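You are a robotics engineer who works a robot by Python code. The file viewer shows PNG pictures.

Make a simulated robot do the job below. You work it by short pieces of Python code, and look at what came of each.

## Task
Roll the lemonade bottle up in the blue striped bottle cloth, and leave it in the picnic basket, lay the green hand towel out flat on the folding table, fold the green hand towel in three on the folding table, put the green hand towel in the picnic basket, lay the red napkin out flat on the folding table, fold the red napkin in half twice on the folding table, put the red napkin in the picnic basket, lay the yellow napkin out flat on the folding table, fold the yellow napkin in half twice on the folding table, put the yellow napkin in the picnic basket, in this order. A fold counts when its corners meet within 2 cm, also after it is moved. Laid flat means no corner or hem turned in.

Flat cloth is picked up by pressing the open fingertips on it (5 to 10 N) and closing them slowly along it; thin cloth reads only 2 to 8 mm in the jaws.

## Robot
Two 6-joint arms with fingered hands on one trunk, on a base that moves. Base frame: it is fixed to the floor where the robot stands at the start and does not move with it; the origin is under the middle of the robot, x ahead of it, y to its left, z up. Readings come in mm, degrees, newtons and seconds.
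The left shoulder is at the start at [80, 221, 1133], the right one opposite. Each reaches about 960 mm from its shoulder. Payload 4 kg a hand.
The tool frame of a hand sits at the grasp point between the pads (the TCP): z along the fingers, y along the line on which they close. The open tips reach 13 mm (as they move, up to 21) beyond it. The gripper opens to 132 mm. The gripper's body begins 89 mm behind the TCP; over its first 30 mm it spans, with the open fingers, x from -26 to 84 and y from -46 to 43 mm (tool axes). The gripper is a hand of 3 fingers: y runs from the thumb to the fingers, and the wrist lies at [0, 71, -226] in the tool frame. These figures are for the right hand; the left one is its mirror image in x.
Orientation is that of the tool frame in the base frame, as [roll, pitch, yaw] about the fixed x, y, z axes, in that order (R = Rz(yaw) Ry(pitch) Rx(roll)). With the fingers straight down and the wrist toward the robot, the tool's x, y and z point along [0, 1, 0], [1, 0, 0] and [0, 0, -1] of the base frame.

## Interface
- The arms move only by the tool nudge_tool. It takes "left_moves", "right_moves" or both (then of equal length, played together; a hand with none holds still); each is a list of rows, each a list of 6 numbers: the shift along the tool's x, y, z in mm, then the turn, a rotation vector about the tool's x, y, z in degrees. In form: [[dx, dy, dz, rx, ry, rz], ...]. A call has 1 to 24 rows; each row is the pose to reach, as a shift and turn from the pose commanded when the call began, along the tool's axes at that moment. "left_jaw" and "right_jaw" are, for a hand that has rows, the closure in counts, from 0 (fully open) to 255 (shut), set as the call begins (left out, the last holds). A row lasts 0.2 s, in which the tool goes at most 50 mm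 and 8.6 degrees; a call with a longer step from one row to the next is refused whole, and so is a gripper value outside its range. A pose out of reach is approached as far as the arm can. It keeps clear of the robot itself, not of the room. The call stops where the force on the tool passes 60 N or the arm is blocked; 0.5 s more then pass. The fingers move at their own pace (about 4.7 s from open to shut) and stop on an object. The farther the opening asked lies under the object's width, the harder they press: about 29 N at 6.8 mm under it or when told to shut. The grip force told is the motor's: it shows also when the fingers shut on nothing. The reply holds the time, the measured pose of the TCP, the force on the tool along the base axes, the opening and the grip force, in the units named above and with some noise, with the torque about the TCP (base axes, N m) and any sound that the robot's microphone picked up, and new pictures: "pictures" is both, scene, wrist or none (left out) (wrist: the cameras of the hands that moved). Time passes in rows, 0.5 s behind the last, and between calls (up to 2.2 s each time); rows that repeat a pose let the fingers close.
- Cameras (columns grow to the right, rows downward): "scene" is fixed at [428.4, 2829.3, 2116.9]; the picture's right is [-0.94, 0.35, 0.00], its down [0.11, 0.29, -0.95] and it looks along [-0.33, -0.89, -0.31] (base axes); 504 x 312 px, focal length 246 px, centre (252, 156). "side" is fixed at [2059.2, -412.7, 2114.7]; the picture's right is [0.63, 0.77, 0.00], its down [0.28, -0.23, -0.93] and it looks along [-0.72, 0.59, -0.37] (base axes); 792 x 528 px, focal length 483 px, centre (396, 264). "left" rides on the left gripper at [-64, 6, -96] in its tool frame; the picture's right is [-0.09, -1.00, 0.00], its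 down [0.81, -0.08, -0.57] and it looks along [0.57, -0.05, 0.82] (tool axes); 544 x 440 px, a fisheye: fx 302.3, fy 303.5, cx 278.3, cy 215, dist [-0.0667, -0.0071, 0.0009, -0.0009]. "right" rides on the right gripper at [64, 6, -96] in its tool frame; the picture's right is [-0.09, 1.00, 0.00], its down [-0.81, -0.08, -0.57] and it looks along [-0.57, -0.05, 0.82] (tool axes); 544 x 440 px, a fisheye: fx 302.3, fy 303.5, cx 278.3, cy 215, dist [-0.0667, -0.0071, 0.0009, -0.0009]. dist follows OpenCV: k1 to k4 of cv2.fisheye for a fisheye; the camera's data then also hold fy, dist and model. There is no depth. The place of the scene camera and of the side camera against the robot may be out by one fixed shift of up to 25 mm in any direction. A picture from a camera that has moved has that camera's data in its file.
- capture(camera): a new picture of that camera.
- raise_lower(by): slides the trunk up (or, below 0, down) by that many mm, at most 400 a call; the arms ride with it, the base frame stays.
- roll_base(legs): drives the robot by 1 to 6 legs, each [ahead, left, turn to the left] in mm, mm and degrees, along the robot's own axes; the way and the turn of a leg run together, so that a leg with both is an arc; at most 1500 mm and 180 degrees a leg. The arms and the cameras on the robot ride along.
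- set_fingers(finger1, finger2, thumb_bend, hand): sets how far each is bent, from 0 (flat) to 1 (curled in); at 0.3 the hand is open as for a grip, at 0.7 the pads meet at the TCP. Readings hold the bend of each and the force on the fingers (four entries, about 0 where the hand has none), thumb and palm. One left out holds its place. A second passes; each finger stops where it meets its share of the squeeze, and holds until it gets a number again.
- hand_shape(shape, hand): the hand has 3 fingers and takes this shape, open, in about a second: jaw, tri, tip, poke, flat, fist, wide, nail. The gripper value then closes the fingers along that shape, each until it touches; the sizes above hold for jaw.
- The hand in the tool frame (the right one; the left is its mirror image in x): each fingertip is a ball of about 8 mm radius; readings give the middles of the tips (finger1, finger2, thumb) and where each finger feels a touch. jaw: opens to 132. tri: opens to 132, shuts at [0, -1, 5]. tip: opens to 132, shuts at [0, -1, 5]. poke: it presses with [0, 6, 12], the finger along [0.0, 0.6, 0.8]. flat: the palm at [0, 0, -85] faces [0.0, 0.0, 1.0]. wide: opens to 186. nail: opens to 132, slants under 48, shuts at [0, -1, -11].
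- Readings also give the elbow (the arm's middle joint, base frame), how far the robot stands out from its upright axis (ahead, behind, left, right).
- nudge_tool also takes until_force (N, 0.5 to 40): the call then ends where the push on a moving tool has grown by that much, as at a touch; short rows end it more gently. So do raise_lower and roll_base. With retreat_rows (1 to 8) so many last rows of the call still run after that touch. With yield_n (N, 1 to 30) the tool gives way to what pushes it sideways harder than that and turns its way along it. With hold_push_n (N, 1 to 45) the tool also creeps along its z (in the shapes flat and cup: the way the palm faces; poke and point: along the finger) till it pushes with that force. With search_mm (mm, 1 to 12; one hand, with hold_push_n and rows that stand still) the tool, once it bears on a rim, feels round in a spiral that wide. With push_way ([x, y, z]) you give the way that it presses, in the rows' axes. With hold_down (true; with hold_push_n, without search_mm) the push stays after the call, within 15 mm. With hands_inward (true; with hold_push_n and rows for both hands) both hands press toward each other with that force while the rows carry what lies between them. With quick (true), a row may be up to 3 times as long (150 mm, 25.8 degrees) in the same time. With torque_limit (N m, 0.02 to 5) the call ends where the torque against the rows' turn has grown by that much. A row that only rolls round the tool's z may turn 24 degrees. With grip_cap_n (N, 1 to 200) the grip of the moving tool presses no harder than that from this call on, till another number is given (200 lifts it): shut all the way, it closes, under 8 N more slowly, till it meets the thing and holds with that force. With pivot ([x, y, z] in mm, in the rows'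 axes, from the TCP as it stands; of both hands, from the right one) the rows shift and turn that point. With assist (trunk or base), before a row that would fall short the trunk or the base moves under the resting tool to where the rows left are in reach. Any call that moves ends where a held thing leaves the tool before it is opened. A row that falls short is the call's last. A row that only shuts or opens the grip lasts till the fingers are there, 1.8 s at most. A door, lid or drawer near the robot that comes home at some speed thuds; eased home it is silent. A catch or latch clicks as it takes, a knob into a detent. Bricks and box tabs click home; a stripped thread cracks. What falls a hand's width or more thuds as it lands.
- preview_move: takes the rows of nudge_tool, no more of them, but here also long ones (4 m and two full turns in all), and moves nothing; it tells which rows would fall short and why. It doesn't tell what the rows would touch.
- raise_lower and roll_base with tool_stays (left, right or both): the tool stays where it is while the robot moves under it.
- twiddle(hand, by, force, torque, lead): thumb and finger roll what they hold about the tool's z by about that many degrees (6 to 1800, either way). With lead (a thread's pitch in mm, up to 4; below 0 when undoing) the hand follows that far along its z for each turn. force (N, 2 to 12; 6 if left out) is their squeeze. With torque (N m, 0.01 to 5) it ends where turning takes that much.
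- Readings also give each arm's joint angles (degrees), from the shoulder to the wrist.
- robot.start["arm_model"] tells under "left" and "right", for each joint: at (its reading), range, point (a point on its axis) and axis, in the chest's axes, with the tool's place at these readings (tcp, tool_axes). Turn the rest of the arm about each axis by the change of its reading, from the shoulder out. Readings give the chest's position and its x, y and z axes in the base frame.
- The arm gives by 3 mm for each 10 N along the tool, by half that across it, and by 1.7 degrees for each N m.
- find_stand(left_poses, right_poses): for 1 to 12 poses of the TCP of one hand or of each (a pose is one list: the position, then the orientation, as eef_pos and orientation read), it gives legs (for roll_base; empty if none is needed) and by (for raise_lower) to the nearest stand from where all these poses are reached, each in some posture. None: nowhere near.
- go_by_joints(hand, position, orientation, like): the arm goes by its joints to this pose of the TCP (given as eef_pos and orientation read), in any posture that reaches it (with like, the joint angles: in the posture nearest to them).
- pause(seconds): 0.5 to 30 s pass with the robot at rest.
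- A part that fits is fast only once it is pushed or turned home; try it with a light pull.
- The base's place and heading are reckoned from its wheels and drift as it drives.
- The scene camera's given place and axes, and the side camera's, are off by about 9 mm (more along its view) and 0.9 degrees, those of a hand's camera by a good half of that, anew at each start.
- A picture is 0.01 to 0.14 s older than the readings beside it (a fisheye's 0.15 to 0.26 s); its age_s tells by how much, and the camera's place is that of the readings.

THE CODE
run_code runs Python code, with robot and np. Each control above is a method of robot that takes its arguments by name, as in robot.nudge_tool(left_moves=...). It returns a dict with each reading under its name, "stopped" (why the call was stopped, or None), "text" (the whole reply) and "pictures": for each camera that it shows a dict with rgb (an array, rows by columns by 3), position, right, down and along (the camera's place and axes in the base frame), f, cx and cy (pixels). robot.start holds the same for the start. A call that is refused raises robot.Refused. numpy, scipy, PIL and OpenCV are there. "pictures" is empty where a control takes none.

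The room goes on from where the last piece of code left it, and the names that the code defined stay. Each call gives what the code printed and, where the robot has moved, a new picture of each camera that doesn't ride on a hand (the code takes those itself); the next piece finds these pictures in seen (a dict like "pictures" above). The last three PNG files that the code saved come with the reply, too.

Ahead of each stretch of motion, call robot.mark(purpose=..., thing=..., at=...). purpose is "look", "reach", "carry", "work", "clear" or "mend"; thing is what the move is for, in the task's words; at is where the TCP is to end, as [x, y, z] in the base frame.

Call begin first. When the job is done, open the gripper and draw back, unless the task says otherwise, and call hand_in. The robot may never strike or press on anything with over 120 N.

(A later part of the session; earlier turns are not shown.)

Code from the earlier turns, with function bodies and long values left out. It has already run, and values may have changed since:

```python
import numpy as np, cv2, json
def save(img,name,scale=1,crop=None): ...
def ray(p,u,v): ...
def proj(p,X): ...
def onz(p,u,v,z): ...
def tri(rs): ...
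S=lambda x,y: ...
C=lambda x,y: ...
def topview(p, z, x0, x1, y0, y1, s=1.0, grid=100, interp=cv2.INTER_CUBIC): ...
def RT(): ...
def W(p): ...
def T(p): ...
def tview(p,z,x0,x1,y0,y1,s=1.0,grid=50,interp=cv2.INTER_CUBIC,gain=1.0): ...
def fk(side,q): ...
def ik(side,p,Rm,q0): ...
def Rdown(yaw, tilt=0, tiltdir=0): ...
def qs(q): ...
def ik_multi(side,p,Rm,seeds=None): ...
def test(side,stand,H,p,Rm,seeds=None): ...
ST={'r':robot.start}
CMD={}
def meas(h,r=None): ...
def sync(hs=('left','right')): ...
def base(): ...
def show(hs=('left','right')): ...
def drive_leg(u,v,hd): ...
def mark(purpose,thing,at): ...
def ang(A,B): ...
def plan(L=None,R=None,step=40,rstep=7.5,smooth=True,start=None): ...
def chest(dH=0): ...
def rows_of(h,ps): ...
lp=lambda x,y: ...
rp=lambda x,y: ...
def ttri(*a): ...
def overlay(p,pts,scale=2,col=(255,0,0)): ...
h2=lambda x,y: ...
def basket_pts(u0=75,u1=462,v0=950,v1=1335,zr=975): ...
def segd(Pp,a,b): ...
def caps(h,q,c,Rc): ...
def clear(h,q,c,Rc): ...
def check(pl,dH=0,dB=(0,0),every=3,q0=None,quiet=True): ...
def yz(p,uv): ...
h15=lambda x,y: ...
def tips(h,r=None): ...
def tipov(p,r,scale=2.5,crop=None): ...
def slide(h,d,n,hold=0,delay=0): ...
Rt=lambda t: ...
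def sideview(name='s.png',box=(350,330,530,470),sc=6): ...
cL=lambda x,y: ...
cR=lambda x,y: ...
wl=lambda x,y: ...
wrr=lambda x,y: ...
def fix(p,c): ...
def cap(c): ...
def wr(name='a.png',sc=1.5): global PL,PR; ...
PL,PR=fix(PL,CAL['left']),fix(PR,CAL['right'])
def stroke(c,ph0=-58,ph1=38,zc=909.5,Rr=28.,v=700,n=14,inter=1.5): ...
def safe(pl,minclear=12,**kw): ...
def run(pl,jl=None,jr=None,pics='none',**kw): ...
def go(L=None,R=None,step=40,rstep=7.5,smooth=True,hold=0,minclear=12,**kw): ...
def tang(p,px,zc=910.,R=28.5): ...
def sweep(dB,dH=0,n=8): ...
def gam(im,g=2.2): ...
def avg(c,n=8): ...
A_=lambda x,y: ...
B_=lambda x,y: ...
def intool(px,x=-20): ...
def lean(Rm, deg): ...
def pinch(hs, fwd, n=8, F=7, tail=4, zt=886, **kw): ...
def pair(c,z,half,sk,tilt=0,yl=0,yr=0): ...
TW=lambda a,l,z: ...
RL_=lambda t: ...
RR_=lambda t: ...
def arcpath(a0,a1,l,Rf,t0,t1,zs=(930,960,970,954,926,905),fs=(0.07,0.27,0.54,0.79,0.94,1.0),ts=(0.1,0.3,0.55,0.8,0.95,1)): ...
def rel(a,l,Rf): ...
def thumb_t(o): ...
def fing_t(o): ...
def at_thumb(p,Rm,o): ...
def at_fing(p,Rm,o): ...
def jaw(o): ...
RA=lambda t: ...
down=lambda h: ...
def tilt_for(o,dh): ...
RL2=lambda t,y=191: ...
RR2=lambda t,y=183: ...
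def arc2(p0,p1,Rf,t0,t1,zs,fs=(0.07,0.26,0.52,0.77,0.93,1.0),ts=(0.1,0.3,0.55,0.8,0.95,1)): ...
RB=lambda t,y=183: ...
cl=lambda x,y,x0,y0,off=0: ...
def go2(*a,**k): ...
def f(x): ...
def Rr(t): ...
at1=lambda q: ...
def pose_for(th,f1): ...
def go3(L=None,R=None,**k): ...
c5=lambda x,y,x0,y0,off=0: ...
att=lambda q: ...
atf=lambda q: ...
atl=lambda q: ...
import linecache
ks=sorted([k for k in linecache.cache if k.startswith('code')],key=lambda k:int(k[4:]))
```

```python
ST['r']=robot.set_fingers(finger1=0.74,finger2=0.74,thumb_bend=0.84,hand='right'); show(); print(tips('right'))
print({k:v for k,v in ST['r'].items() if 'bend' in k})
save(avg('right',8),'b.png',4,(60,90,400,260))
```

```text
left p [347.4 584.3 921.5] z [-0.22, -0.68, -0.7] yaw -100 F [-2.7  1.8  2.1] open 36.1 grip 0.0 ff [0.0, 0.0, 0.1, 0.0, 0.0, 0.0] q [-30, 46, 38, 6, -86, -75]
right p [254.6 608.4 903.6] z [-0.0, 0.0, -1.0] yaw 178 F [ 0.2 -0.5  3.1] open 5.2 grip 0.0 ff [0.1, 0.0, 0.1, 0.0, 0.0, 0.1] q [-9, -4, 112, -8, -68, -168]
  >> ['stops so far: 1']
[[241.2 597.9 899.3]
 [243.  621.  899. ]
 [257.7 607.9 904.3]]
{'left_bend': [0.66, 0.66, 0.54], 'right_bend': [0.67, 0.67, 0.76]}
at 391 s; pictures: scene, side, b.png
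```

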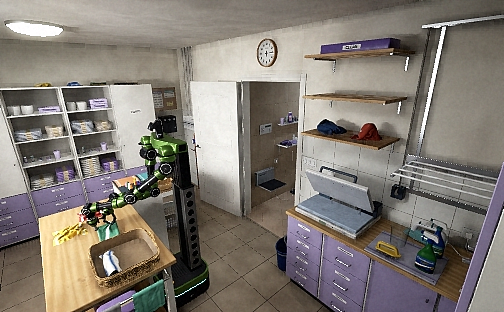

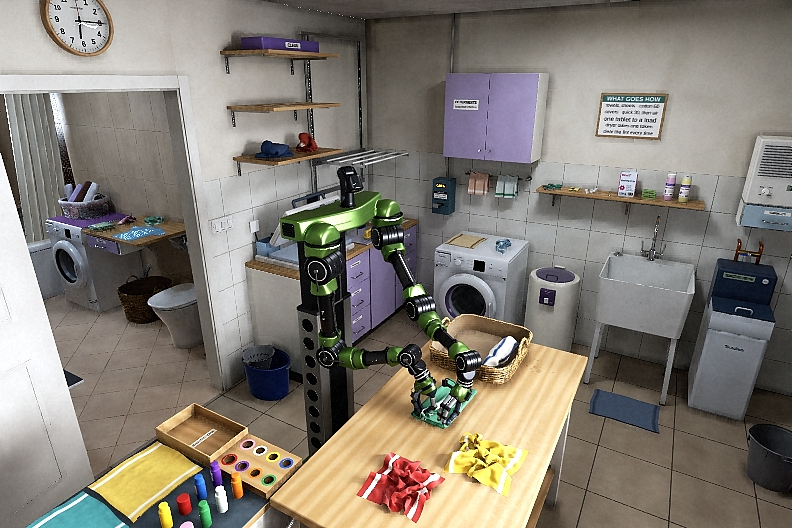

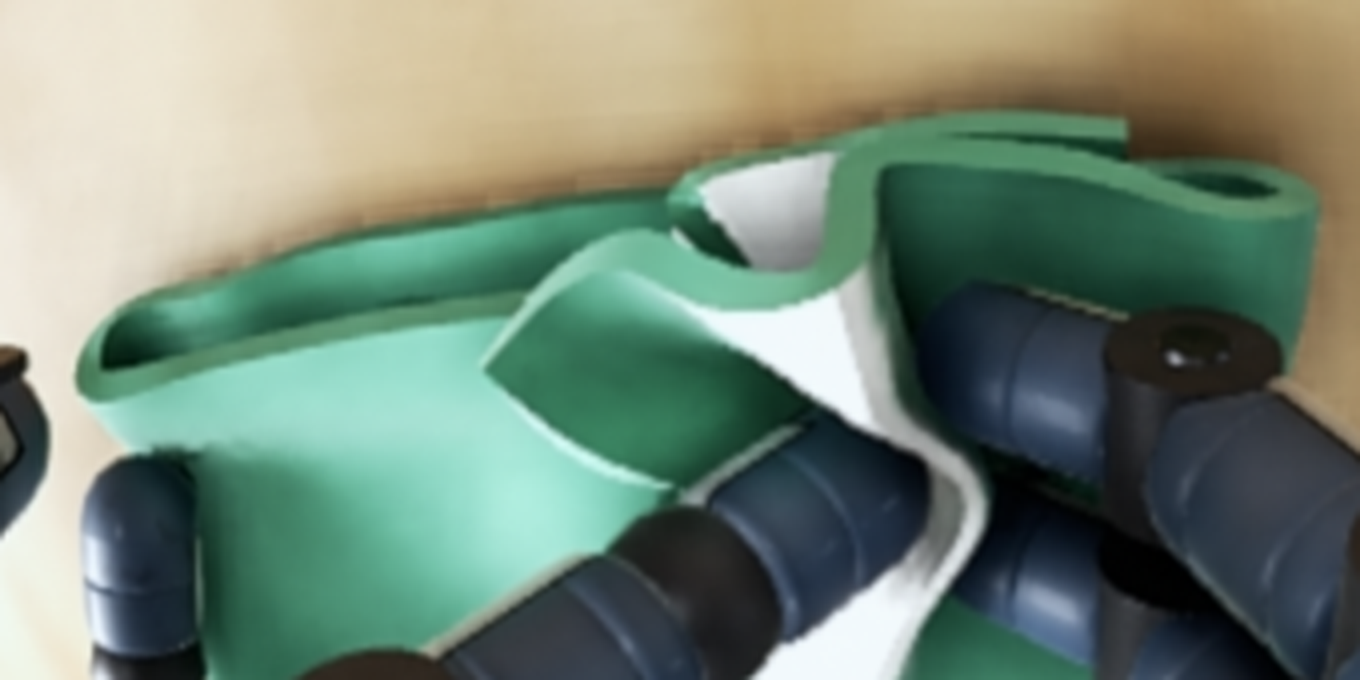

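```python
sync(['right']); p,Rm=CMD['right']; pR0=p.copy()
mark('mend','green hand towel',p+[2,1,15])
go3(R=[(p+[0,0,7],Rm),(p+[2,1,15],Rm)],step=5,minclear=-14); show(); print(tips('right'))
save(avg('right',8),'b.png',4,(60,90,400,260))
wr('w.png')
save(tview(PR,893,190,400,550,720,3.5),'c.png')
```

```text
right rows 4 worst 0.0@1 maxjump 1 end [-9, -3, 113, -8, -70, -169] clear 92 hand/table
  arm-arm 12 cam/hand
left p [347.6 584.3 921.4] z [-0.22, -0.68, -0.7] yaw -100 F [-3.   2.   1.9] open 36.2 grip 0.1 ff [0.0, 0.0, 0.0, 0.0, 0.0, 0.0] q [-30, 46, 38, 6, -86, -75]
right p [256.8 608.7 917. ] z [-0.0, 0.0, -1.0] yaw 178 F [-0.5 -0.1 -0.2] open 5.0 grip 0.1 ff [0.0, 0.1, 0.0, 0.0, 0.0, 0.1] q [-9, -4, 113, -8, -70, -169]
  >> ["right joints allow a turn about the tool's z of: [70.0, 0.0]", 'stops so far: 1']
[[243.3 598.2 912.7]
 [245.1 621.3 912.4]
 [259.9 608.2 917.7]]
at 392 s; pictures: scene, side, b.png, w.png, c.png
```

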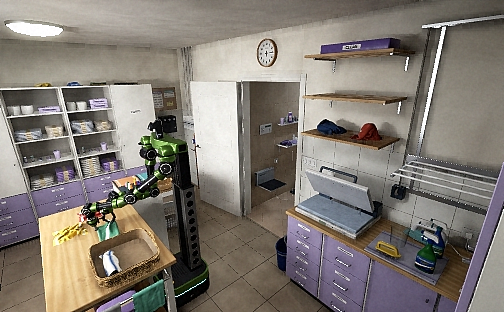

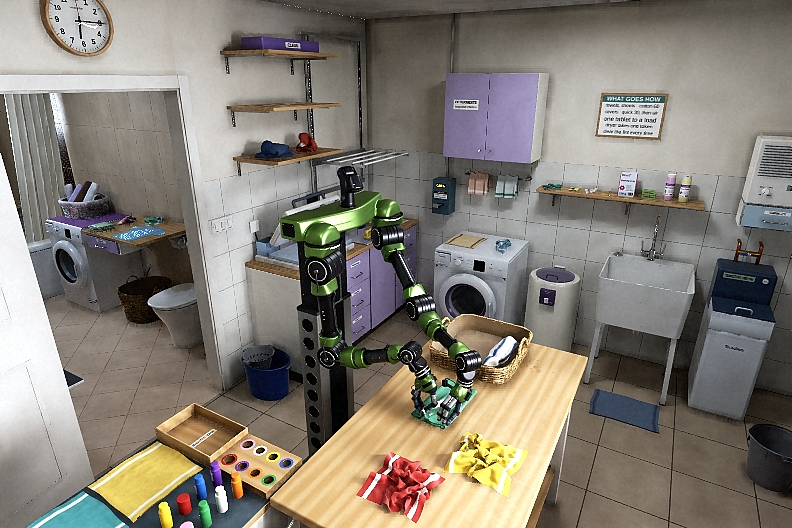

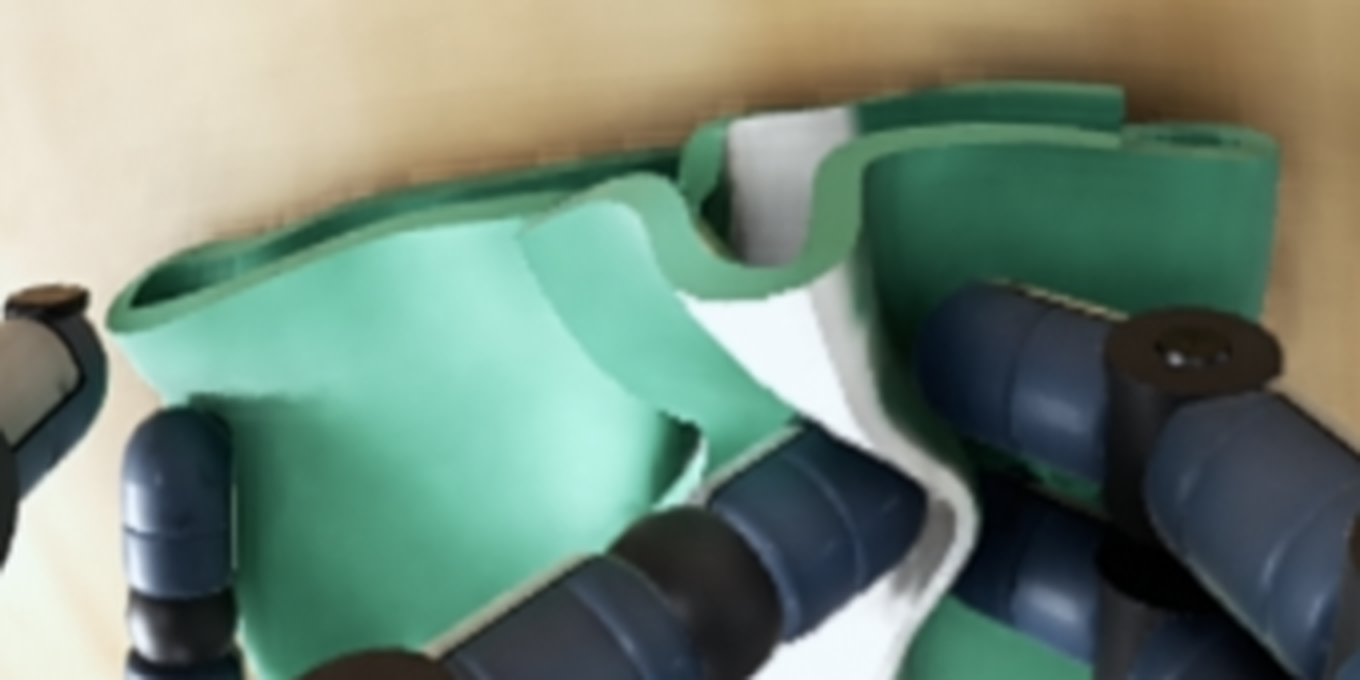

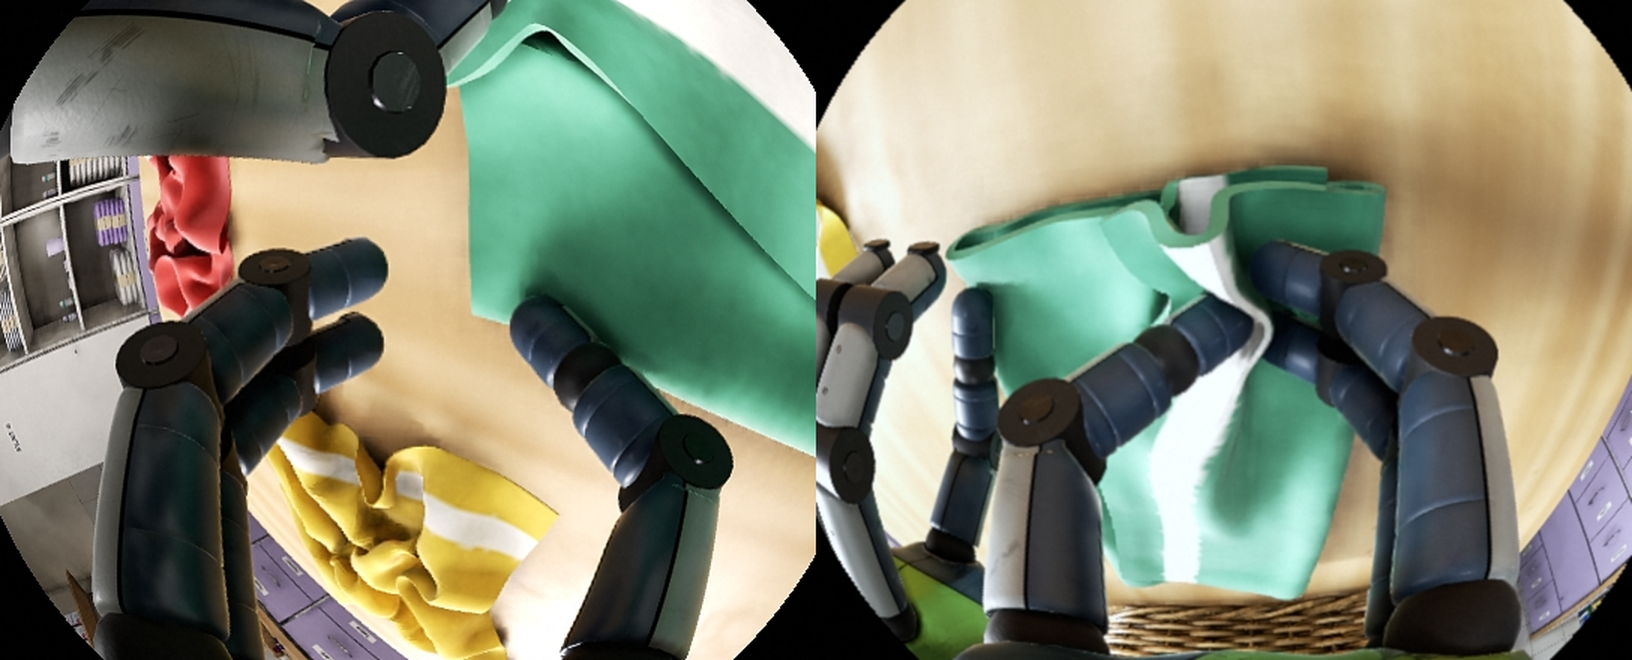

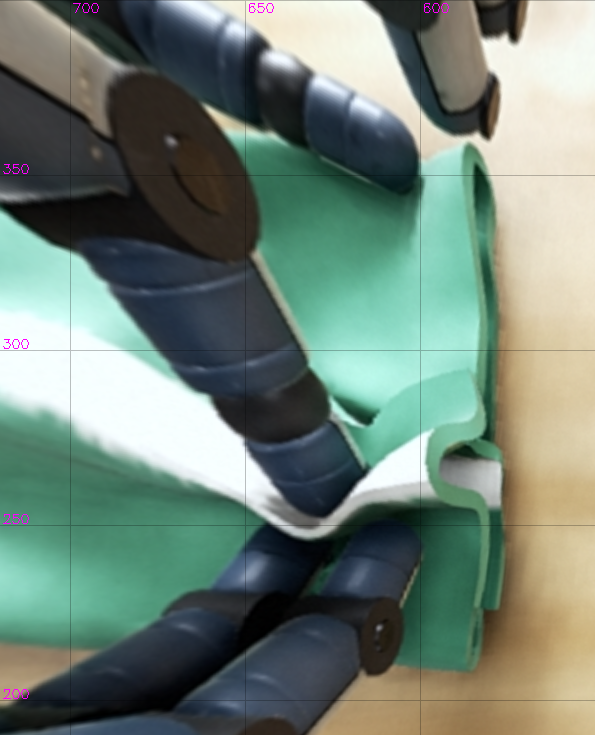

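```python
sync(['left']); pL,RL_=CMD['left']; p,Rm=CMD['right']
mark('mend','green hand towel',p+[26,3,0])
go3(L=[(pL+[3,6,10],RL_),(pL+[5,70,33],RL_),((350,770,965),Rdown(262,28,262))],R=[(p,Rm),(p+[8,1,0],Rm),(p+[26,3,0],Rm)],step=[6,22,22],minclear=-14); show(); print(tips('right'))
save(avg('right',8),'b.png',4,(60,90,400,260))
wr('w.png')
save(tview(PR,893,190,400,550,720,3.5),'c.png')
```

```text
left rows 11 worst 0.0@8 maxjump 6 end [-20, 29, 79, -12, -110, -82] clear 75 elbow/basket
right rows 11 worst 0.0@9 maxjump 1 end [-9, 1, 109, -8, -70, -169] clear 104 hand/table
  arm-arm 15 cam/hand
left p [349.8 770.4 962.9] z [-0.07, -0.47, -0.88] yaw -98 F [-0.9  0.8 -0.6] open 37.9 grip 0.0 ff [0.1, 0.1, 0.0, 0.0, 0.0, 0.0] q [-20, 28, 79, -12, -109, -82]
right p [282.7 611.8 917.3] z [-0.0, -0.0, -1.0] yaw 178 F [-0.9 -0.7 -0.1] open 5.0 grip 0.1 ff [0.1, 0.0, 0.0, 0.0, 0.0, 0.1] q [-9, 0, 109, -8, -70, -169]
  >> ["left joints allow a turn about the tool's z of: [90.0, -10.0]", "right joints allow a turn about the tool's z of: [90.0, 0.0]", 'stops so far: 1']
[[269.2 601.3 913. ]
 [271.1 624.5 912.7]
 [285.8 611.3 918. ]]
at 395 s; pictures: scene, side, b.png, w.png, c.png
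```

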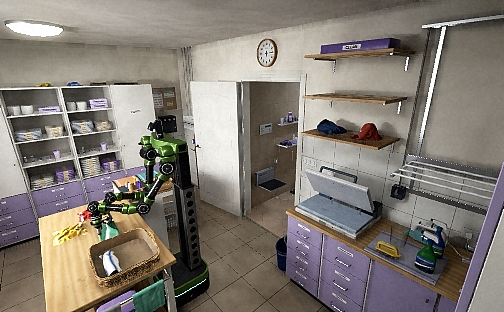

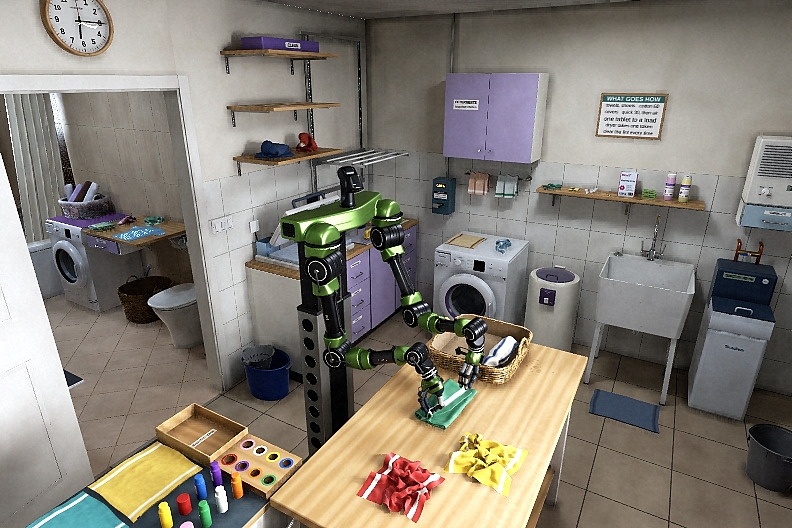

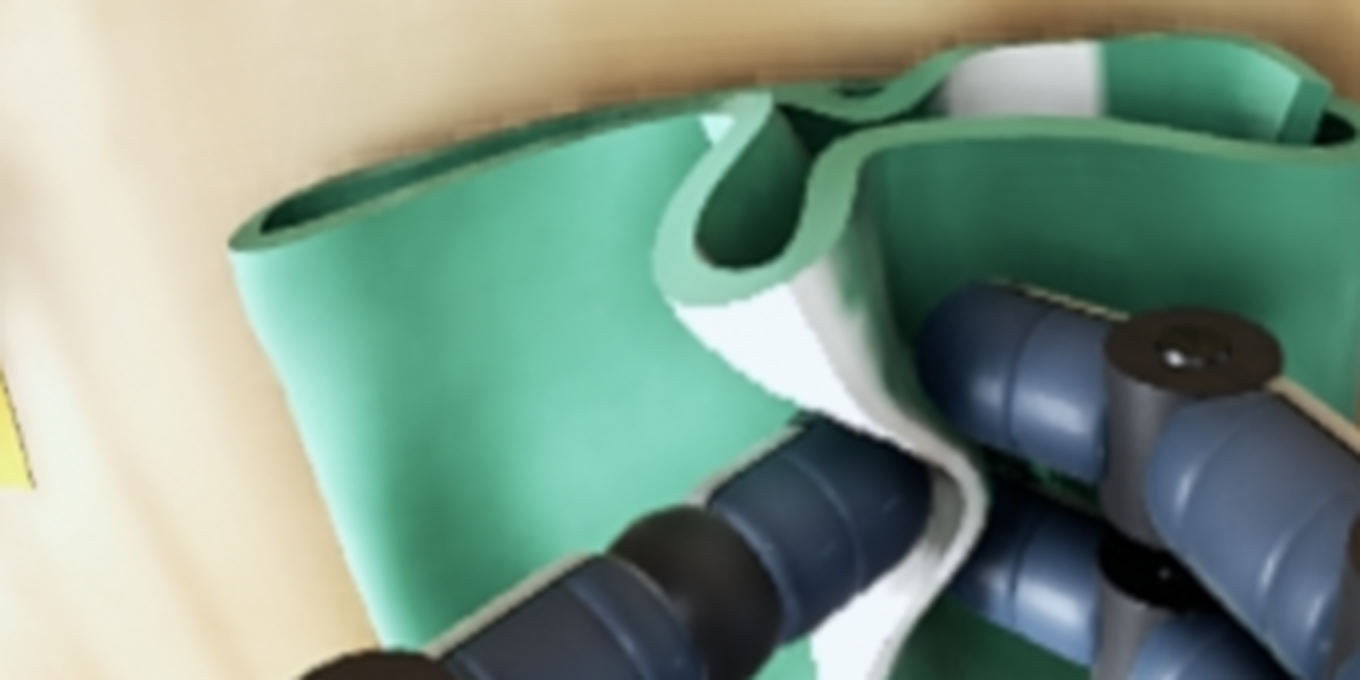

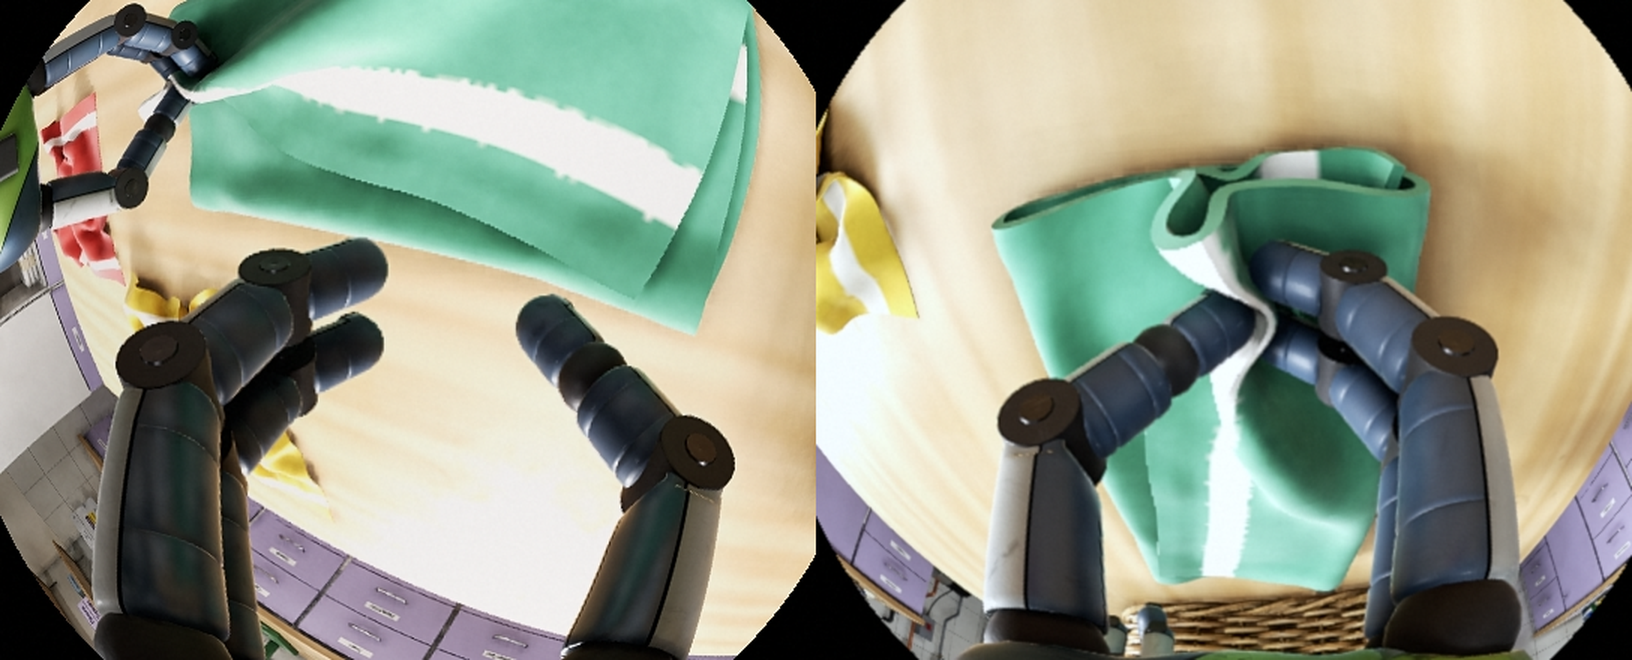

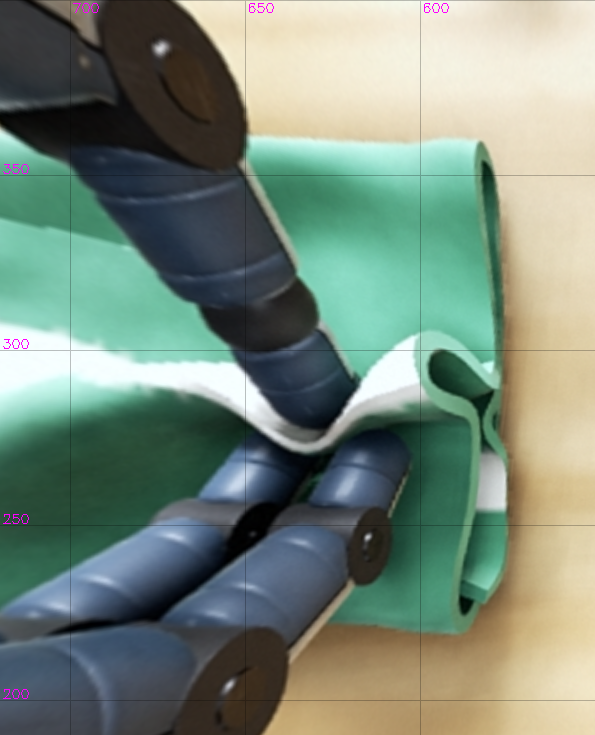

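```python
p,Rm=CMD['right']; tl=np.array(ST['r']['right_fingertips']); pc=(tl[:2].mean(0)+tl[2])/2; print(pc, p+Rm@pc)
atp=lambda q,R_:(np.array(q,float)-R_@pc,R_)
P0=p+Rm@pc
mark('mend','green hand towel',P0+[3,1,14])
go3(R=[atp(P0+[0,0,8],RB(7,178)),atp(P0+[3,1,14],RB(18,178))],step=5,rstep=4,minclear=-14); show(['right']); print(tips('right'))
save(avg('right',8),'b.png',4,(60,50,420,260))
wr('w.png')
save(tview(PR,893,190,400,550,720,3.5),'c.png')
```

```text
[-0.1  4.8  1.9] [277.9 612.7 916.7]
right rows 5 worst 0.0@3 maxjump 5 end [-11, -9, 116, -15, -50, -163] clear 108 hand/table
  arm-arm 123 fore/fore
right p [284.8 613.2 932.9] z [0.3, -0.01, -0.95] yaw 178 F [ 0.8 -0.9 -1.1] open 5.0 grip 0.1 ff [0.0, 0.0, 0.1, 0.0, 0.1, 0.1] q [-11, -9, 116, -15, -51, -163]
  >> ["right joints allow a turn about the tool's z of: [100.0, 0.0]", 'stops so far: 1']
[[273.2 602.6 924.8]
 [275.1 625.8 924.9]
 [288.2 612.9 932.4]]
at 396 s; pictures: scene, side, b.png, w.png, c.png
```

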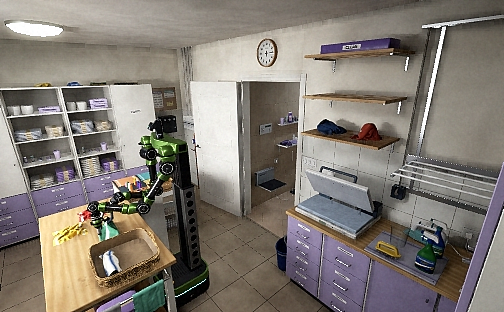

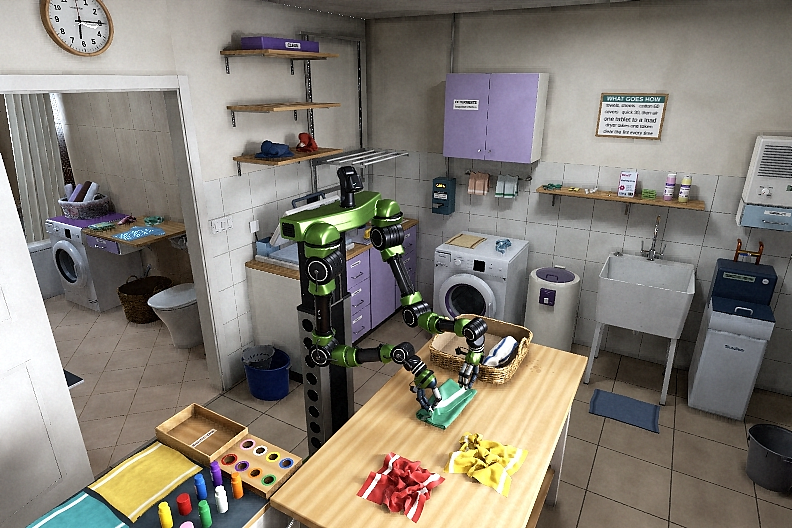

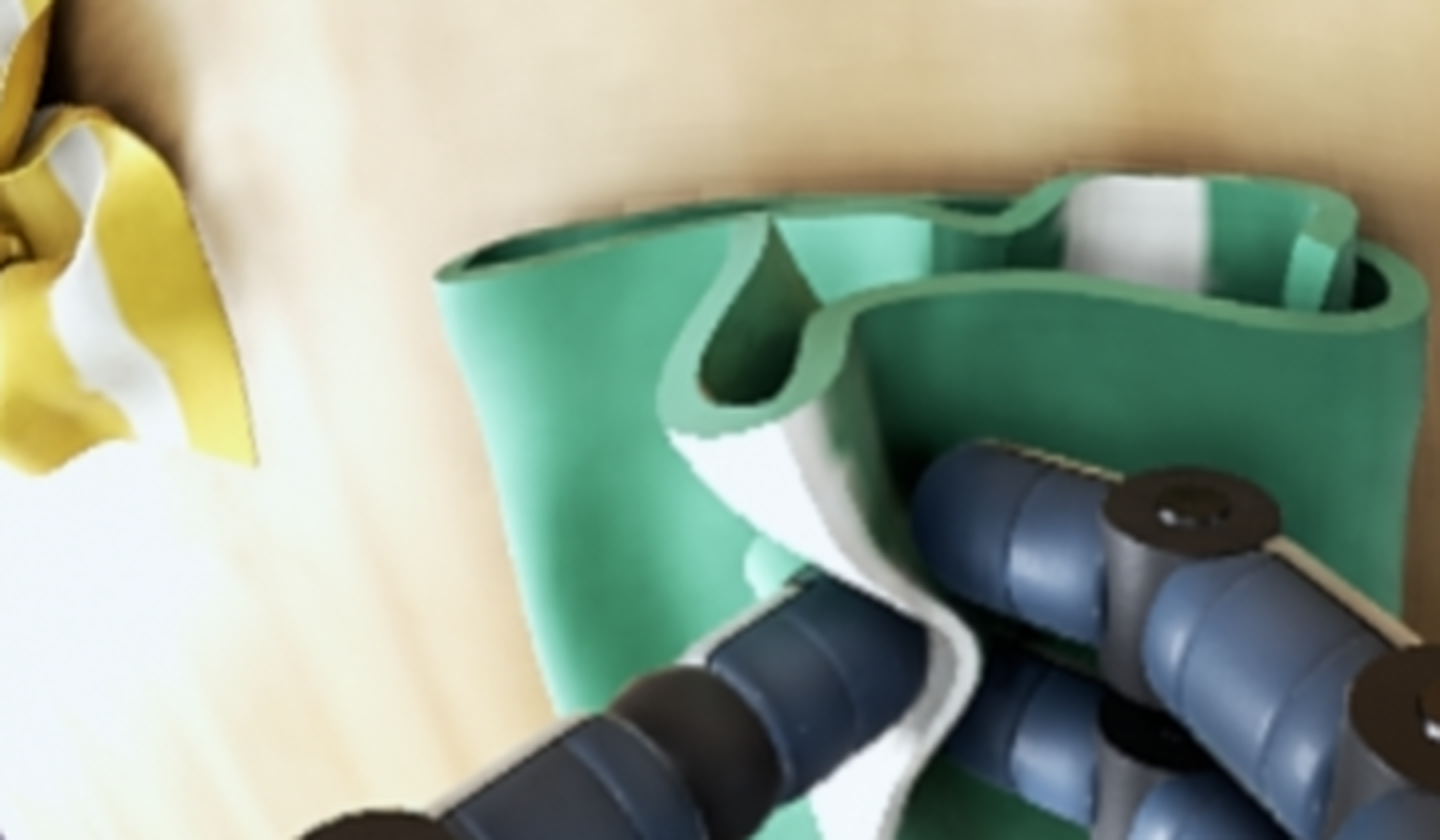

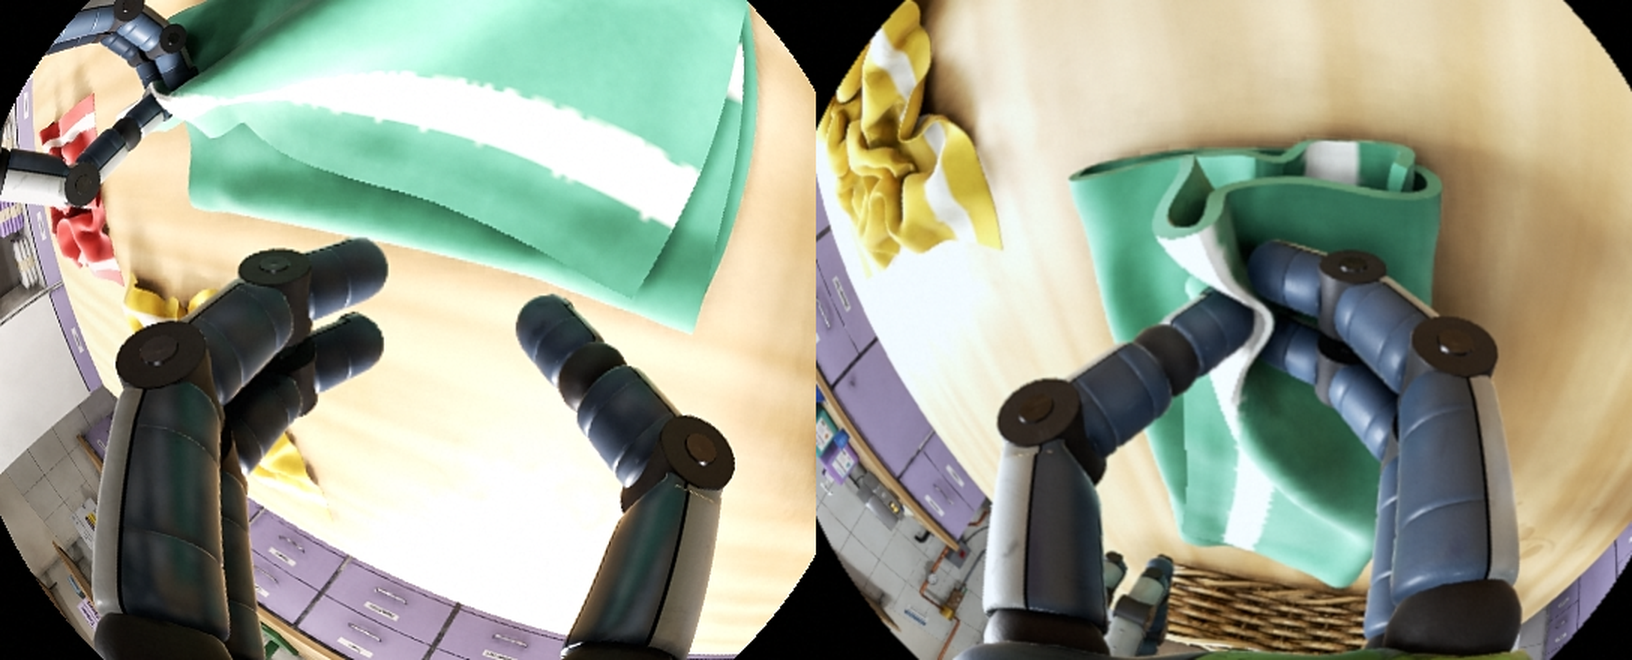

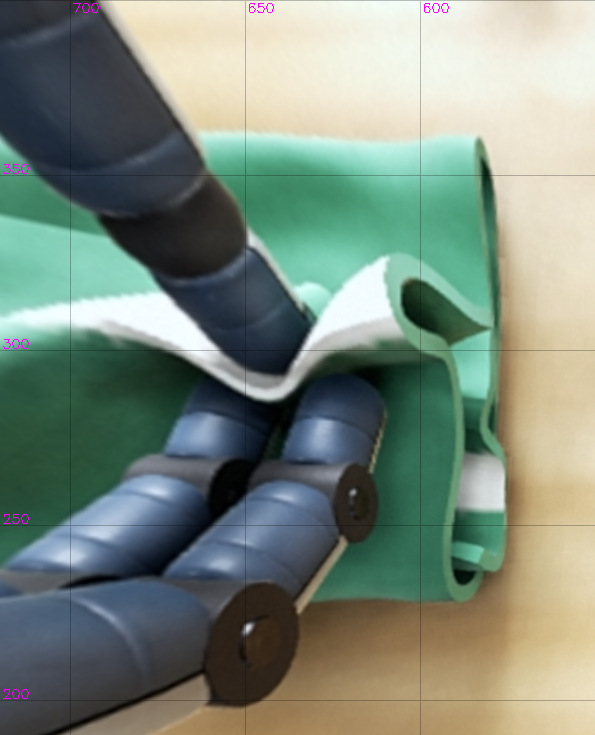

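```python
save(avg('left',8),'a.png',8,(80,30,220,130))
print(ttri((PR,(247.5,103.7)),(PL,wl(210,136))))
print(ttri((PR,(60+760/4,50+560/4)),(PL,wl(243,123))))
print(T(PR['position']),T(PL['position']))
sideview(box=(400,380,490,440),sc=12)
```

```text
(array([314.8, 583.3, 878.6]), array([0.8, 0.8]))
(array([311.6, 630.5, 891.7]), array([5., 5.]))
[ 245.5  546.1 1025. ] [ 290.8  820.  1048.5]
at 396 s; pictures: a.png, s.png
```

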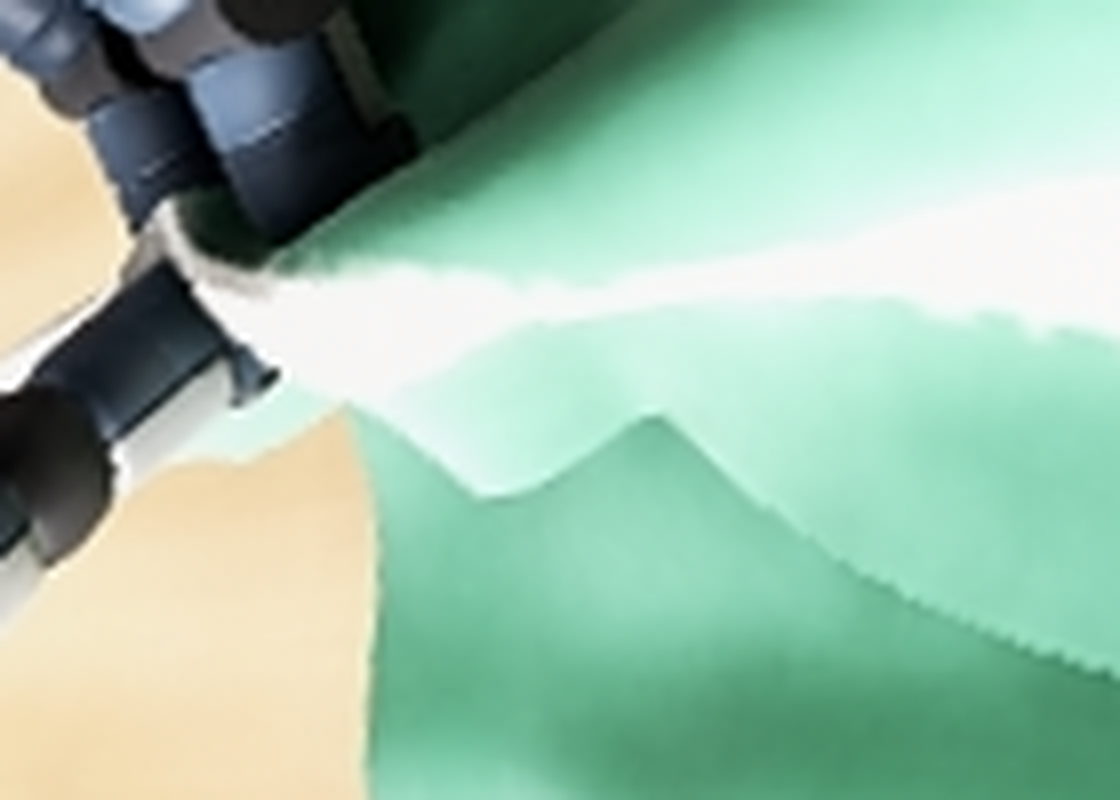

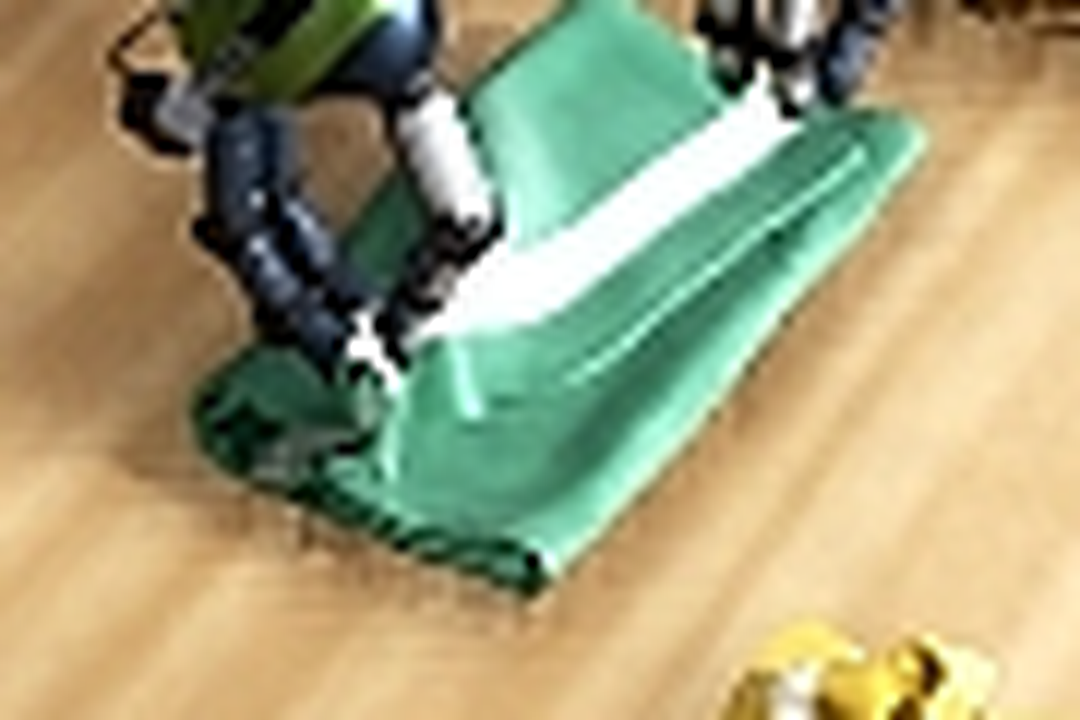

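```python
print(ttri((PR,(247.5,103.7)),(PL,(80+165/8,30+462/8))))
P1=P0+[3,1,14]
mark('mend','green hand towel',P1+[0,0,-12])
go3(R=[atp(P1+[0,0,0],RB(34,178)),atp(P1+[0,0,-12],RB(34,178))],step=5,rstep=5,minclear=-14); show(['right']); print(tips('right'))
save(avg('right',8),'b.png',4,(60,50,420,260))
wr('w.png')
save(avg('left',8),'a.png',8,(80,30,220,130))
```

```text
(array([299.9, 573.7, 915.5]), array([1.7, 1.7]))
right rows 6 worst 0.0@0 maxjump 7 end [-13, -17, 114, -35, -27, -144] clear 88 hand/table
  arm-arm 144 fore/fore
right p [283.7 613.3 921.4] z [0.55, -0.02, -0.83] yaw 178 F [-0.1 -1.5 -0.8] open 4.8 grip 0.0 ff [0.0, 0.0, 0.0, 0.0, 0.0, 0.0] q [-13, -18, 114, -35, -27, -144]
  >> ["right joints allow a turn about the tool's z of: [150.0, 0.0]", 'stops so far: 1']
[[274.8 602.6 910.5]
 [276.6 625.8 910.9]
 [287.1 613.  921.9]]
at 398 s; pictures: scene, side, b.png, w.png, a.png
```

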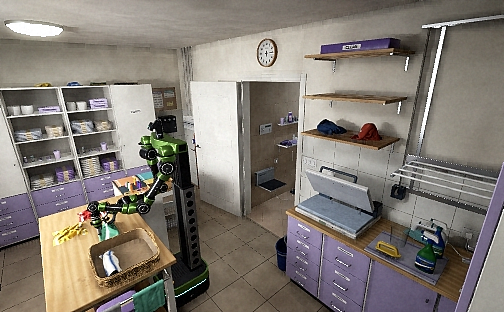

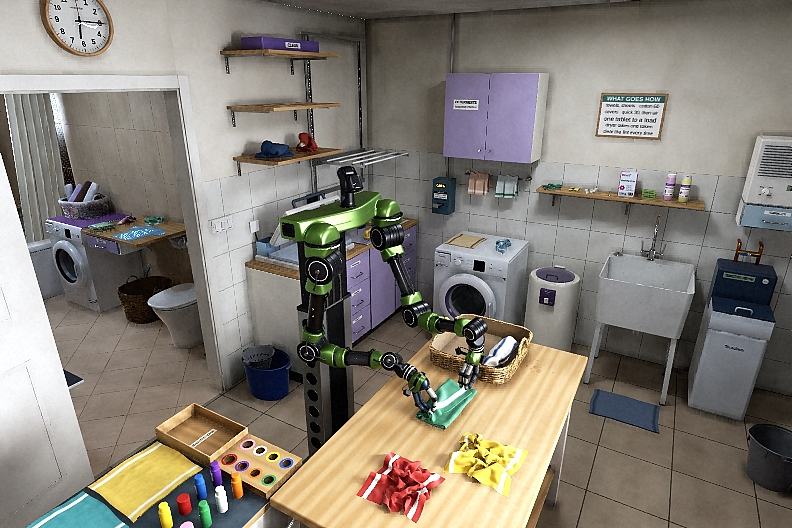

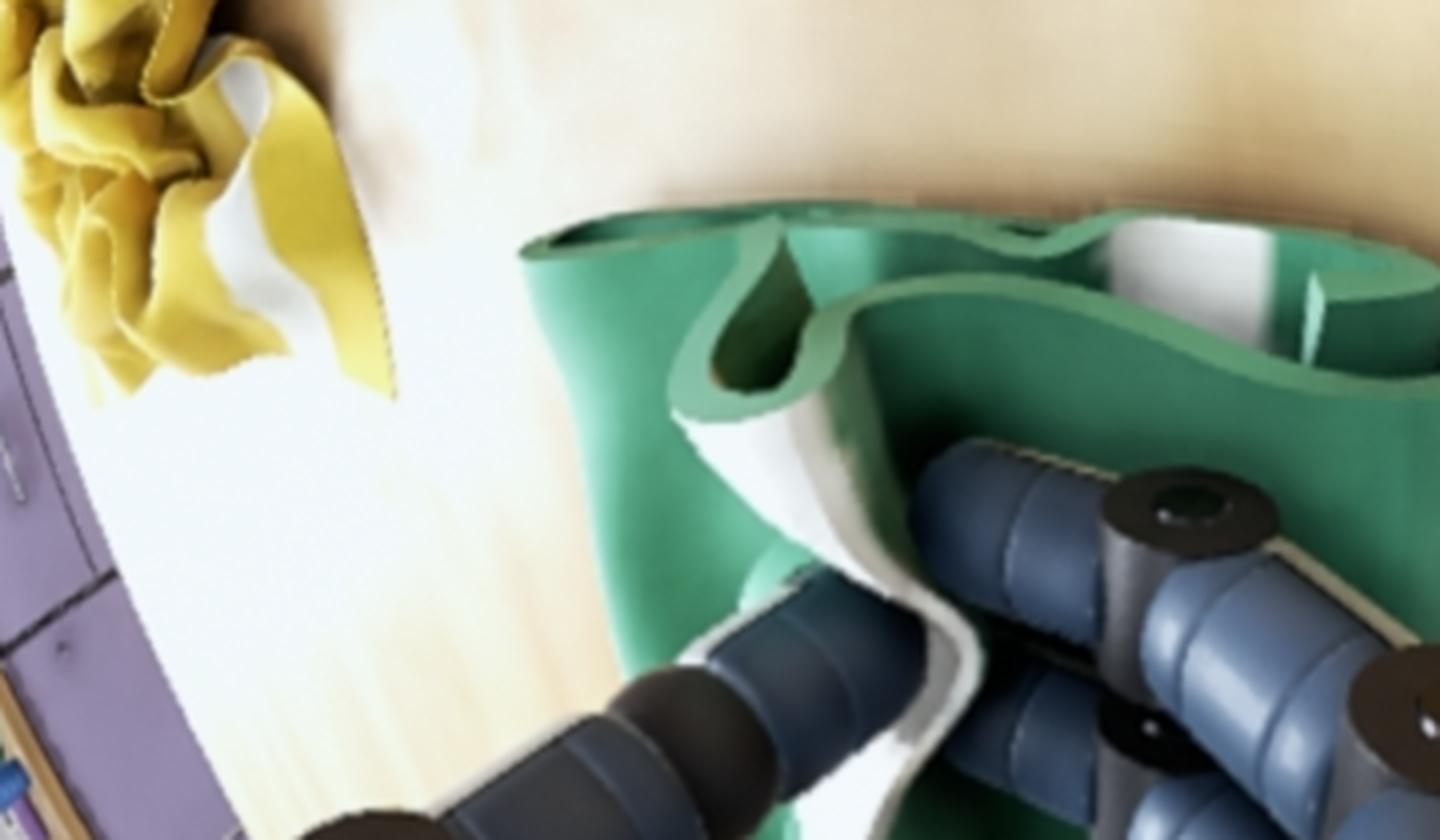

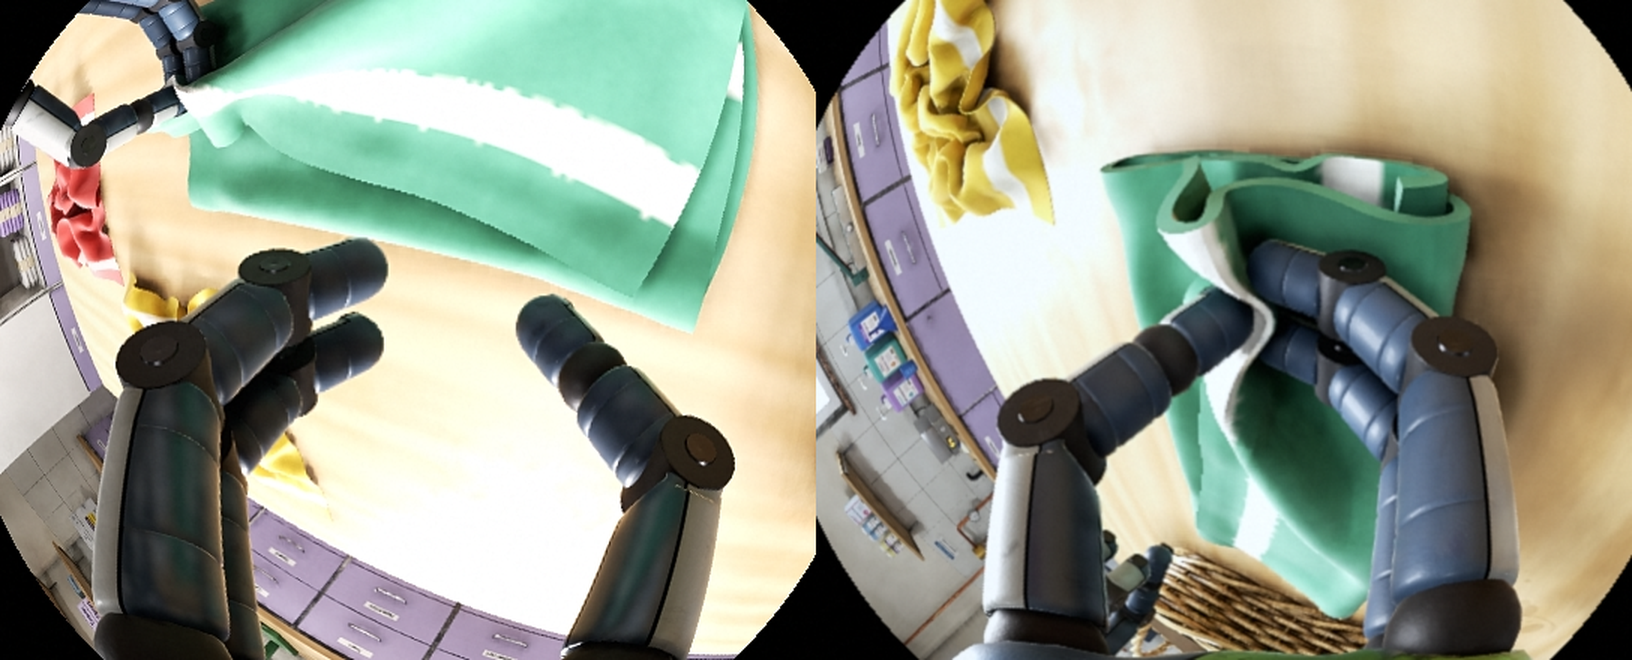

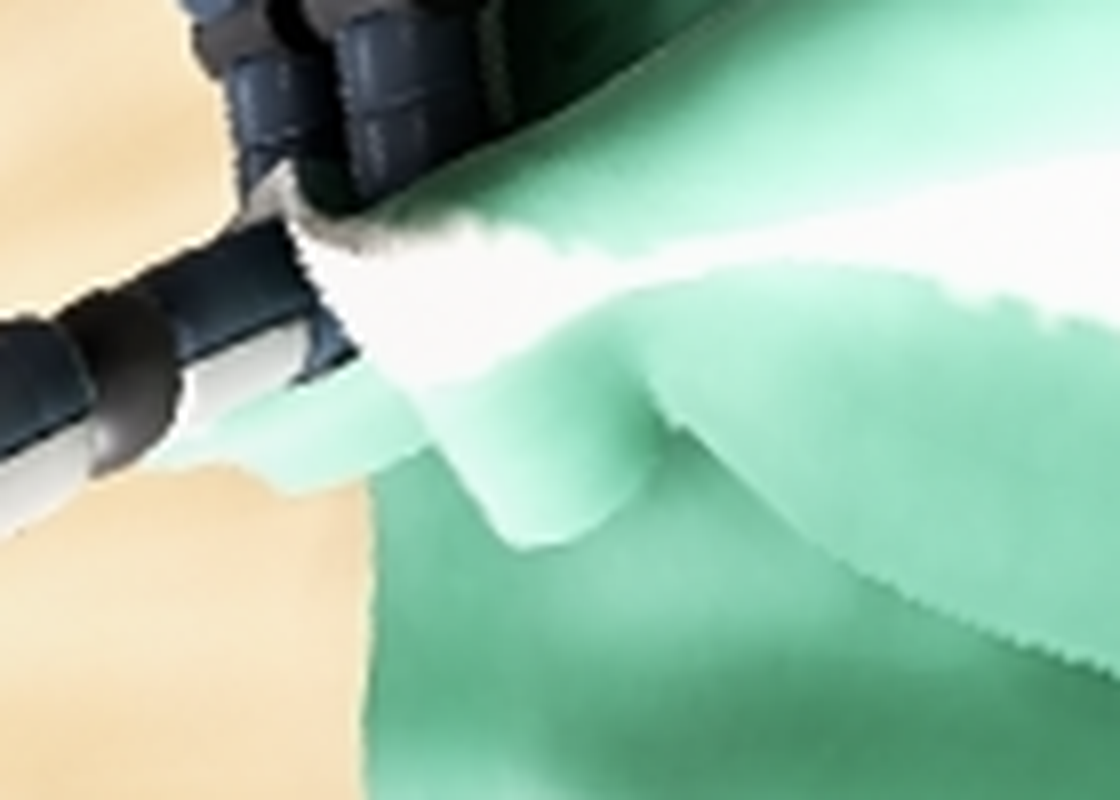

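```python
PRb=PR
save(avg('right',8),'b.png',6,(280,80,460,200))
save(np.hstack([tview(PR,893,190,400,550,720,3.5),tview(PR,903,190,400,550,720,3.5)]),'c.png')
def onv(pic,uv,v):
    o,d=ray(pic,*uv); o=T(o); d=RT().T@d; return o+d*(v-o[1])/d[1]
for n,uv in dict(apex=wrr(1470,215),innerloop=wrr(1447,182),innercorner=wrr(1398,182),farapex=wrr(1103,170),corner=wrr(1197,158),top=wrr(1260,185)).items():
    print(n,[onv(PR,uv,v) for v in (575,580,585)])
```

```text
apex [array([226.3, 575. , 922.6]), array([227.3, 580. , 909. ]), array([228.3, 585. , 895.3])]
innerloop [array([233.4, 575. , 904.8]), array([235.7, 580. , 888. ]), array([238. , 585. , 871.1])]
innercorner [array([243.3, 575. , 911. ]), array([247.3, 580. , 895.2]), array([251.4, 585. , 879.5])]
farapex [array([327.4, 575. , 917.7]), array([346.3, 580. , 903.1]), array([365.3, 585. , 888.6])]
corner [array([300.4, 575. , 905.8]), array([314.5, 580. , 889.2]), array([328.7, 585. , 872.5])]
top [array([269.3, 575. , 923.9]), array([277.9, 580. , 910.4]), array([286.6, 585. , 897. ])]
at 398 s; pictures: b.png, c.png
```

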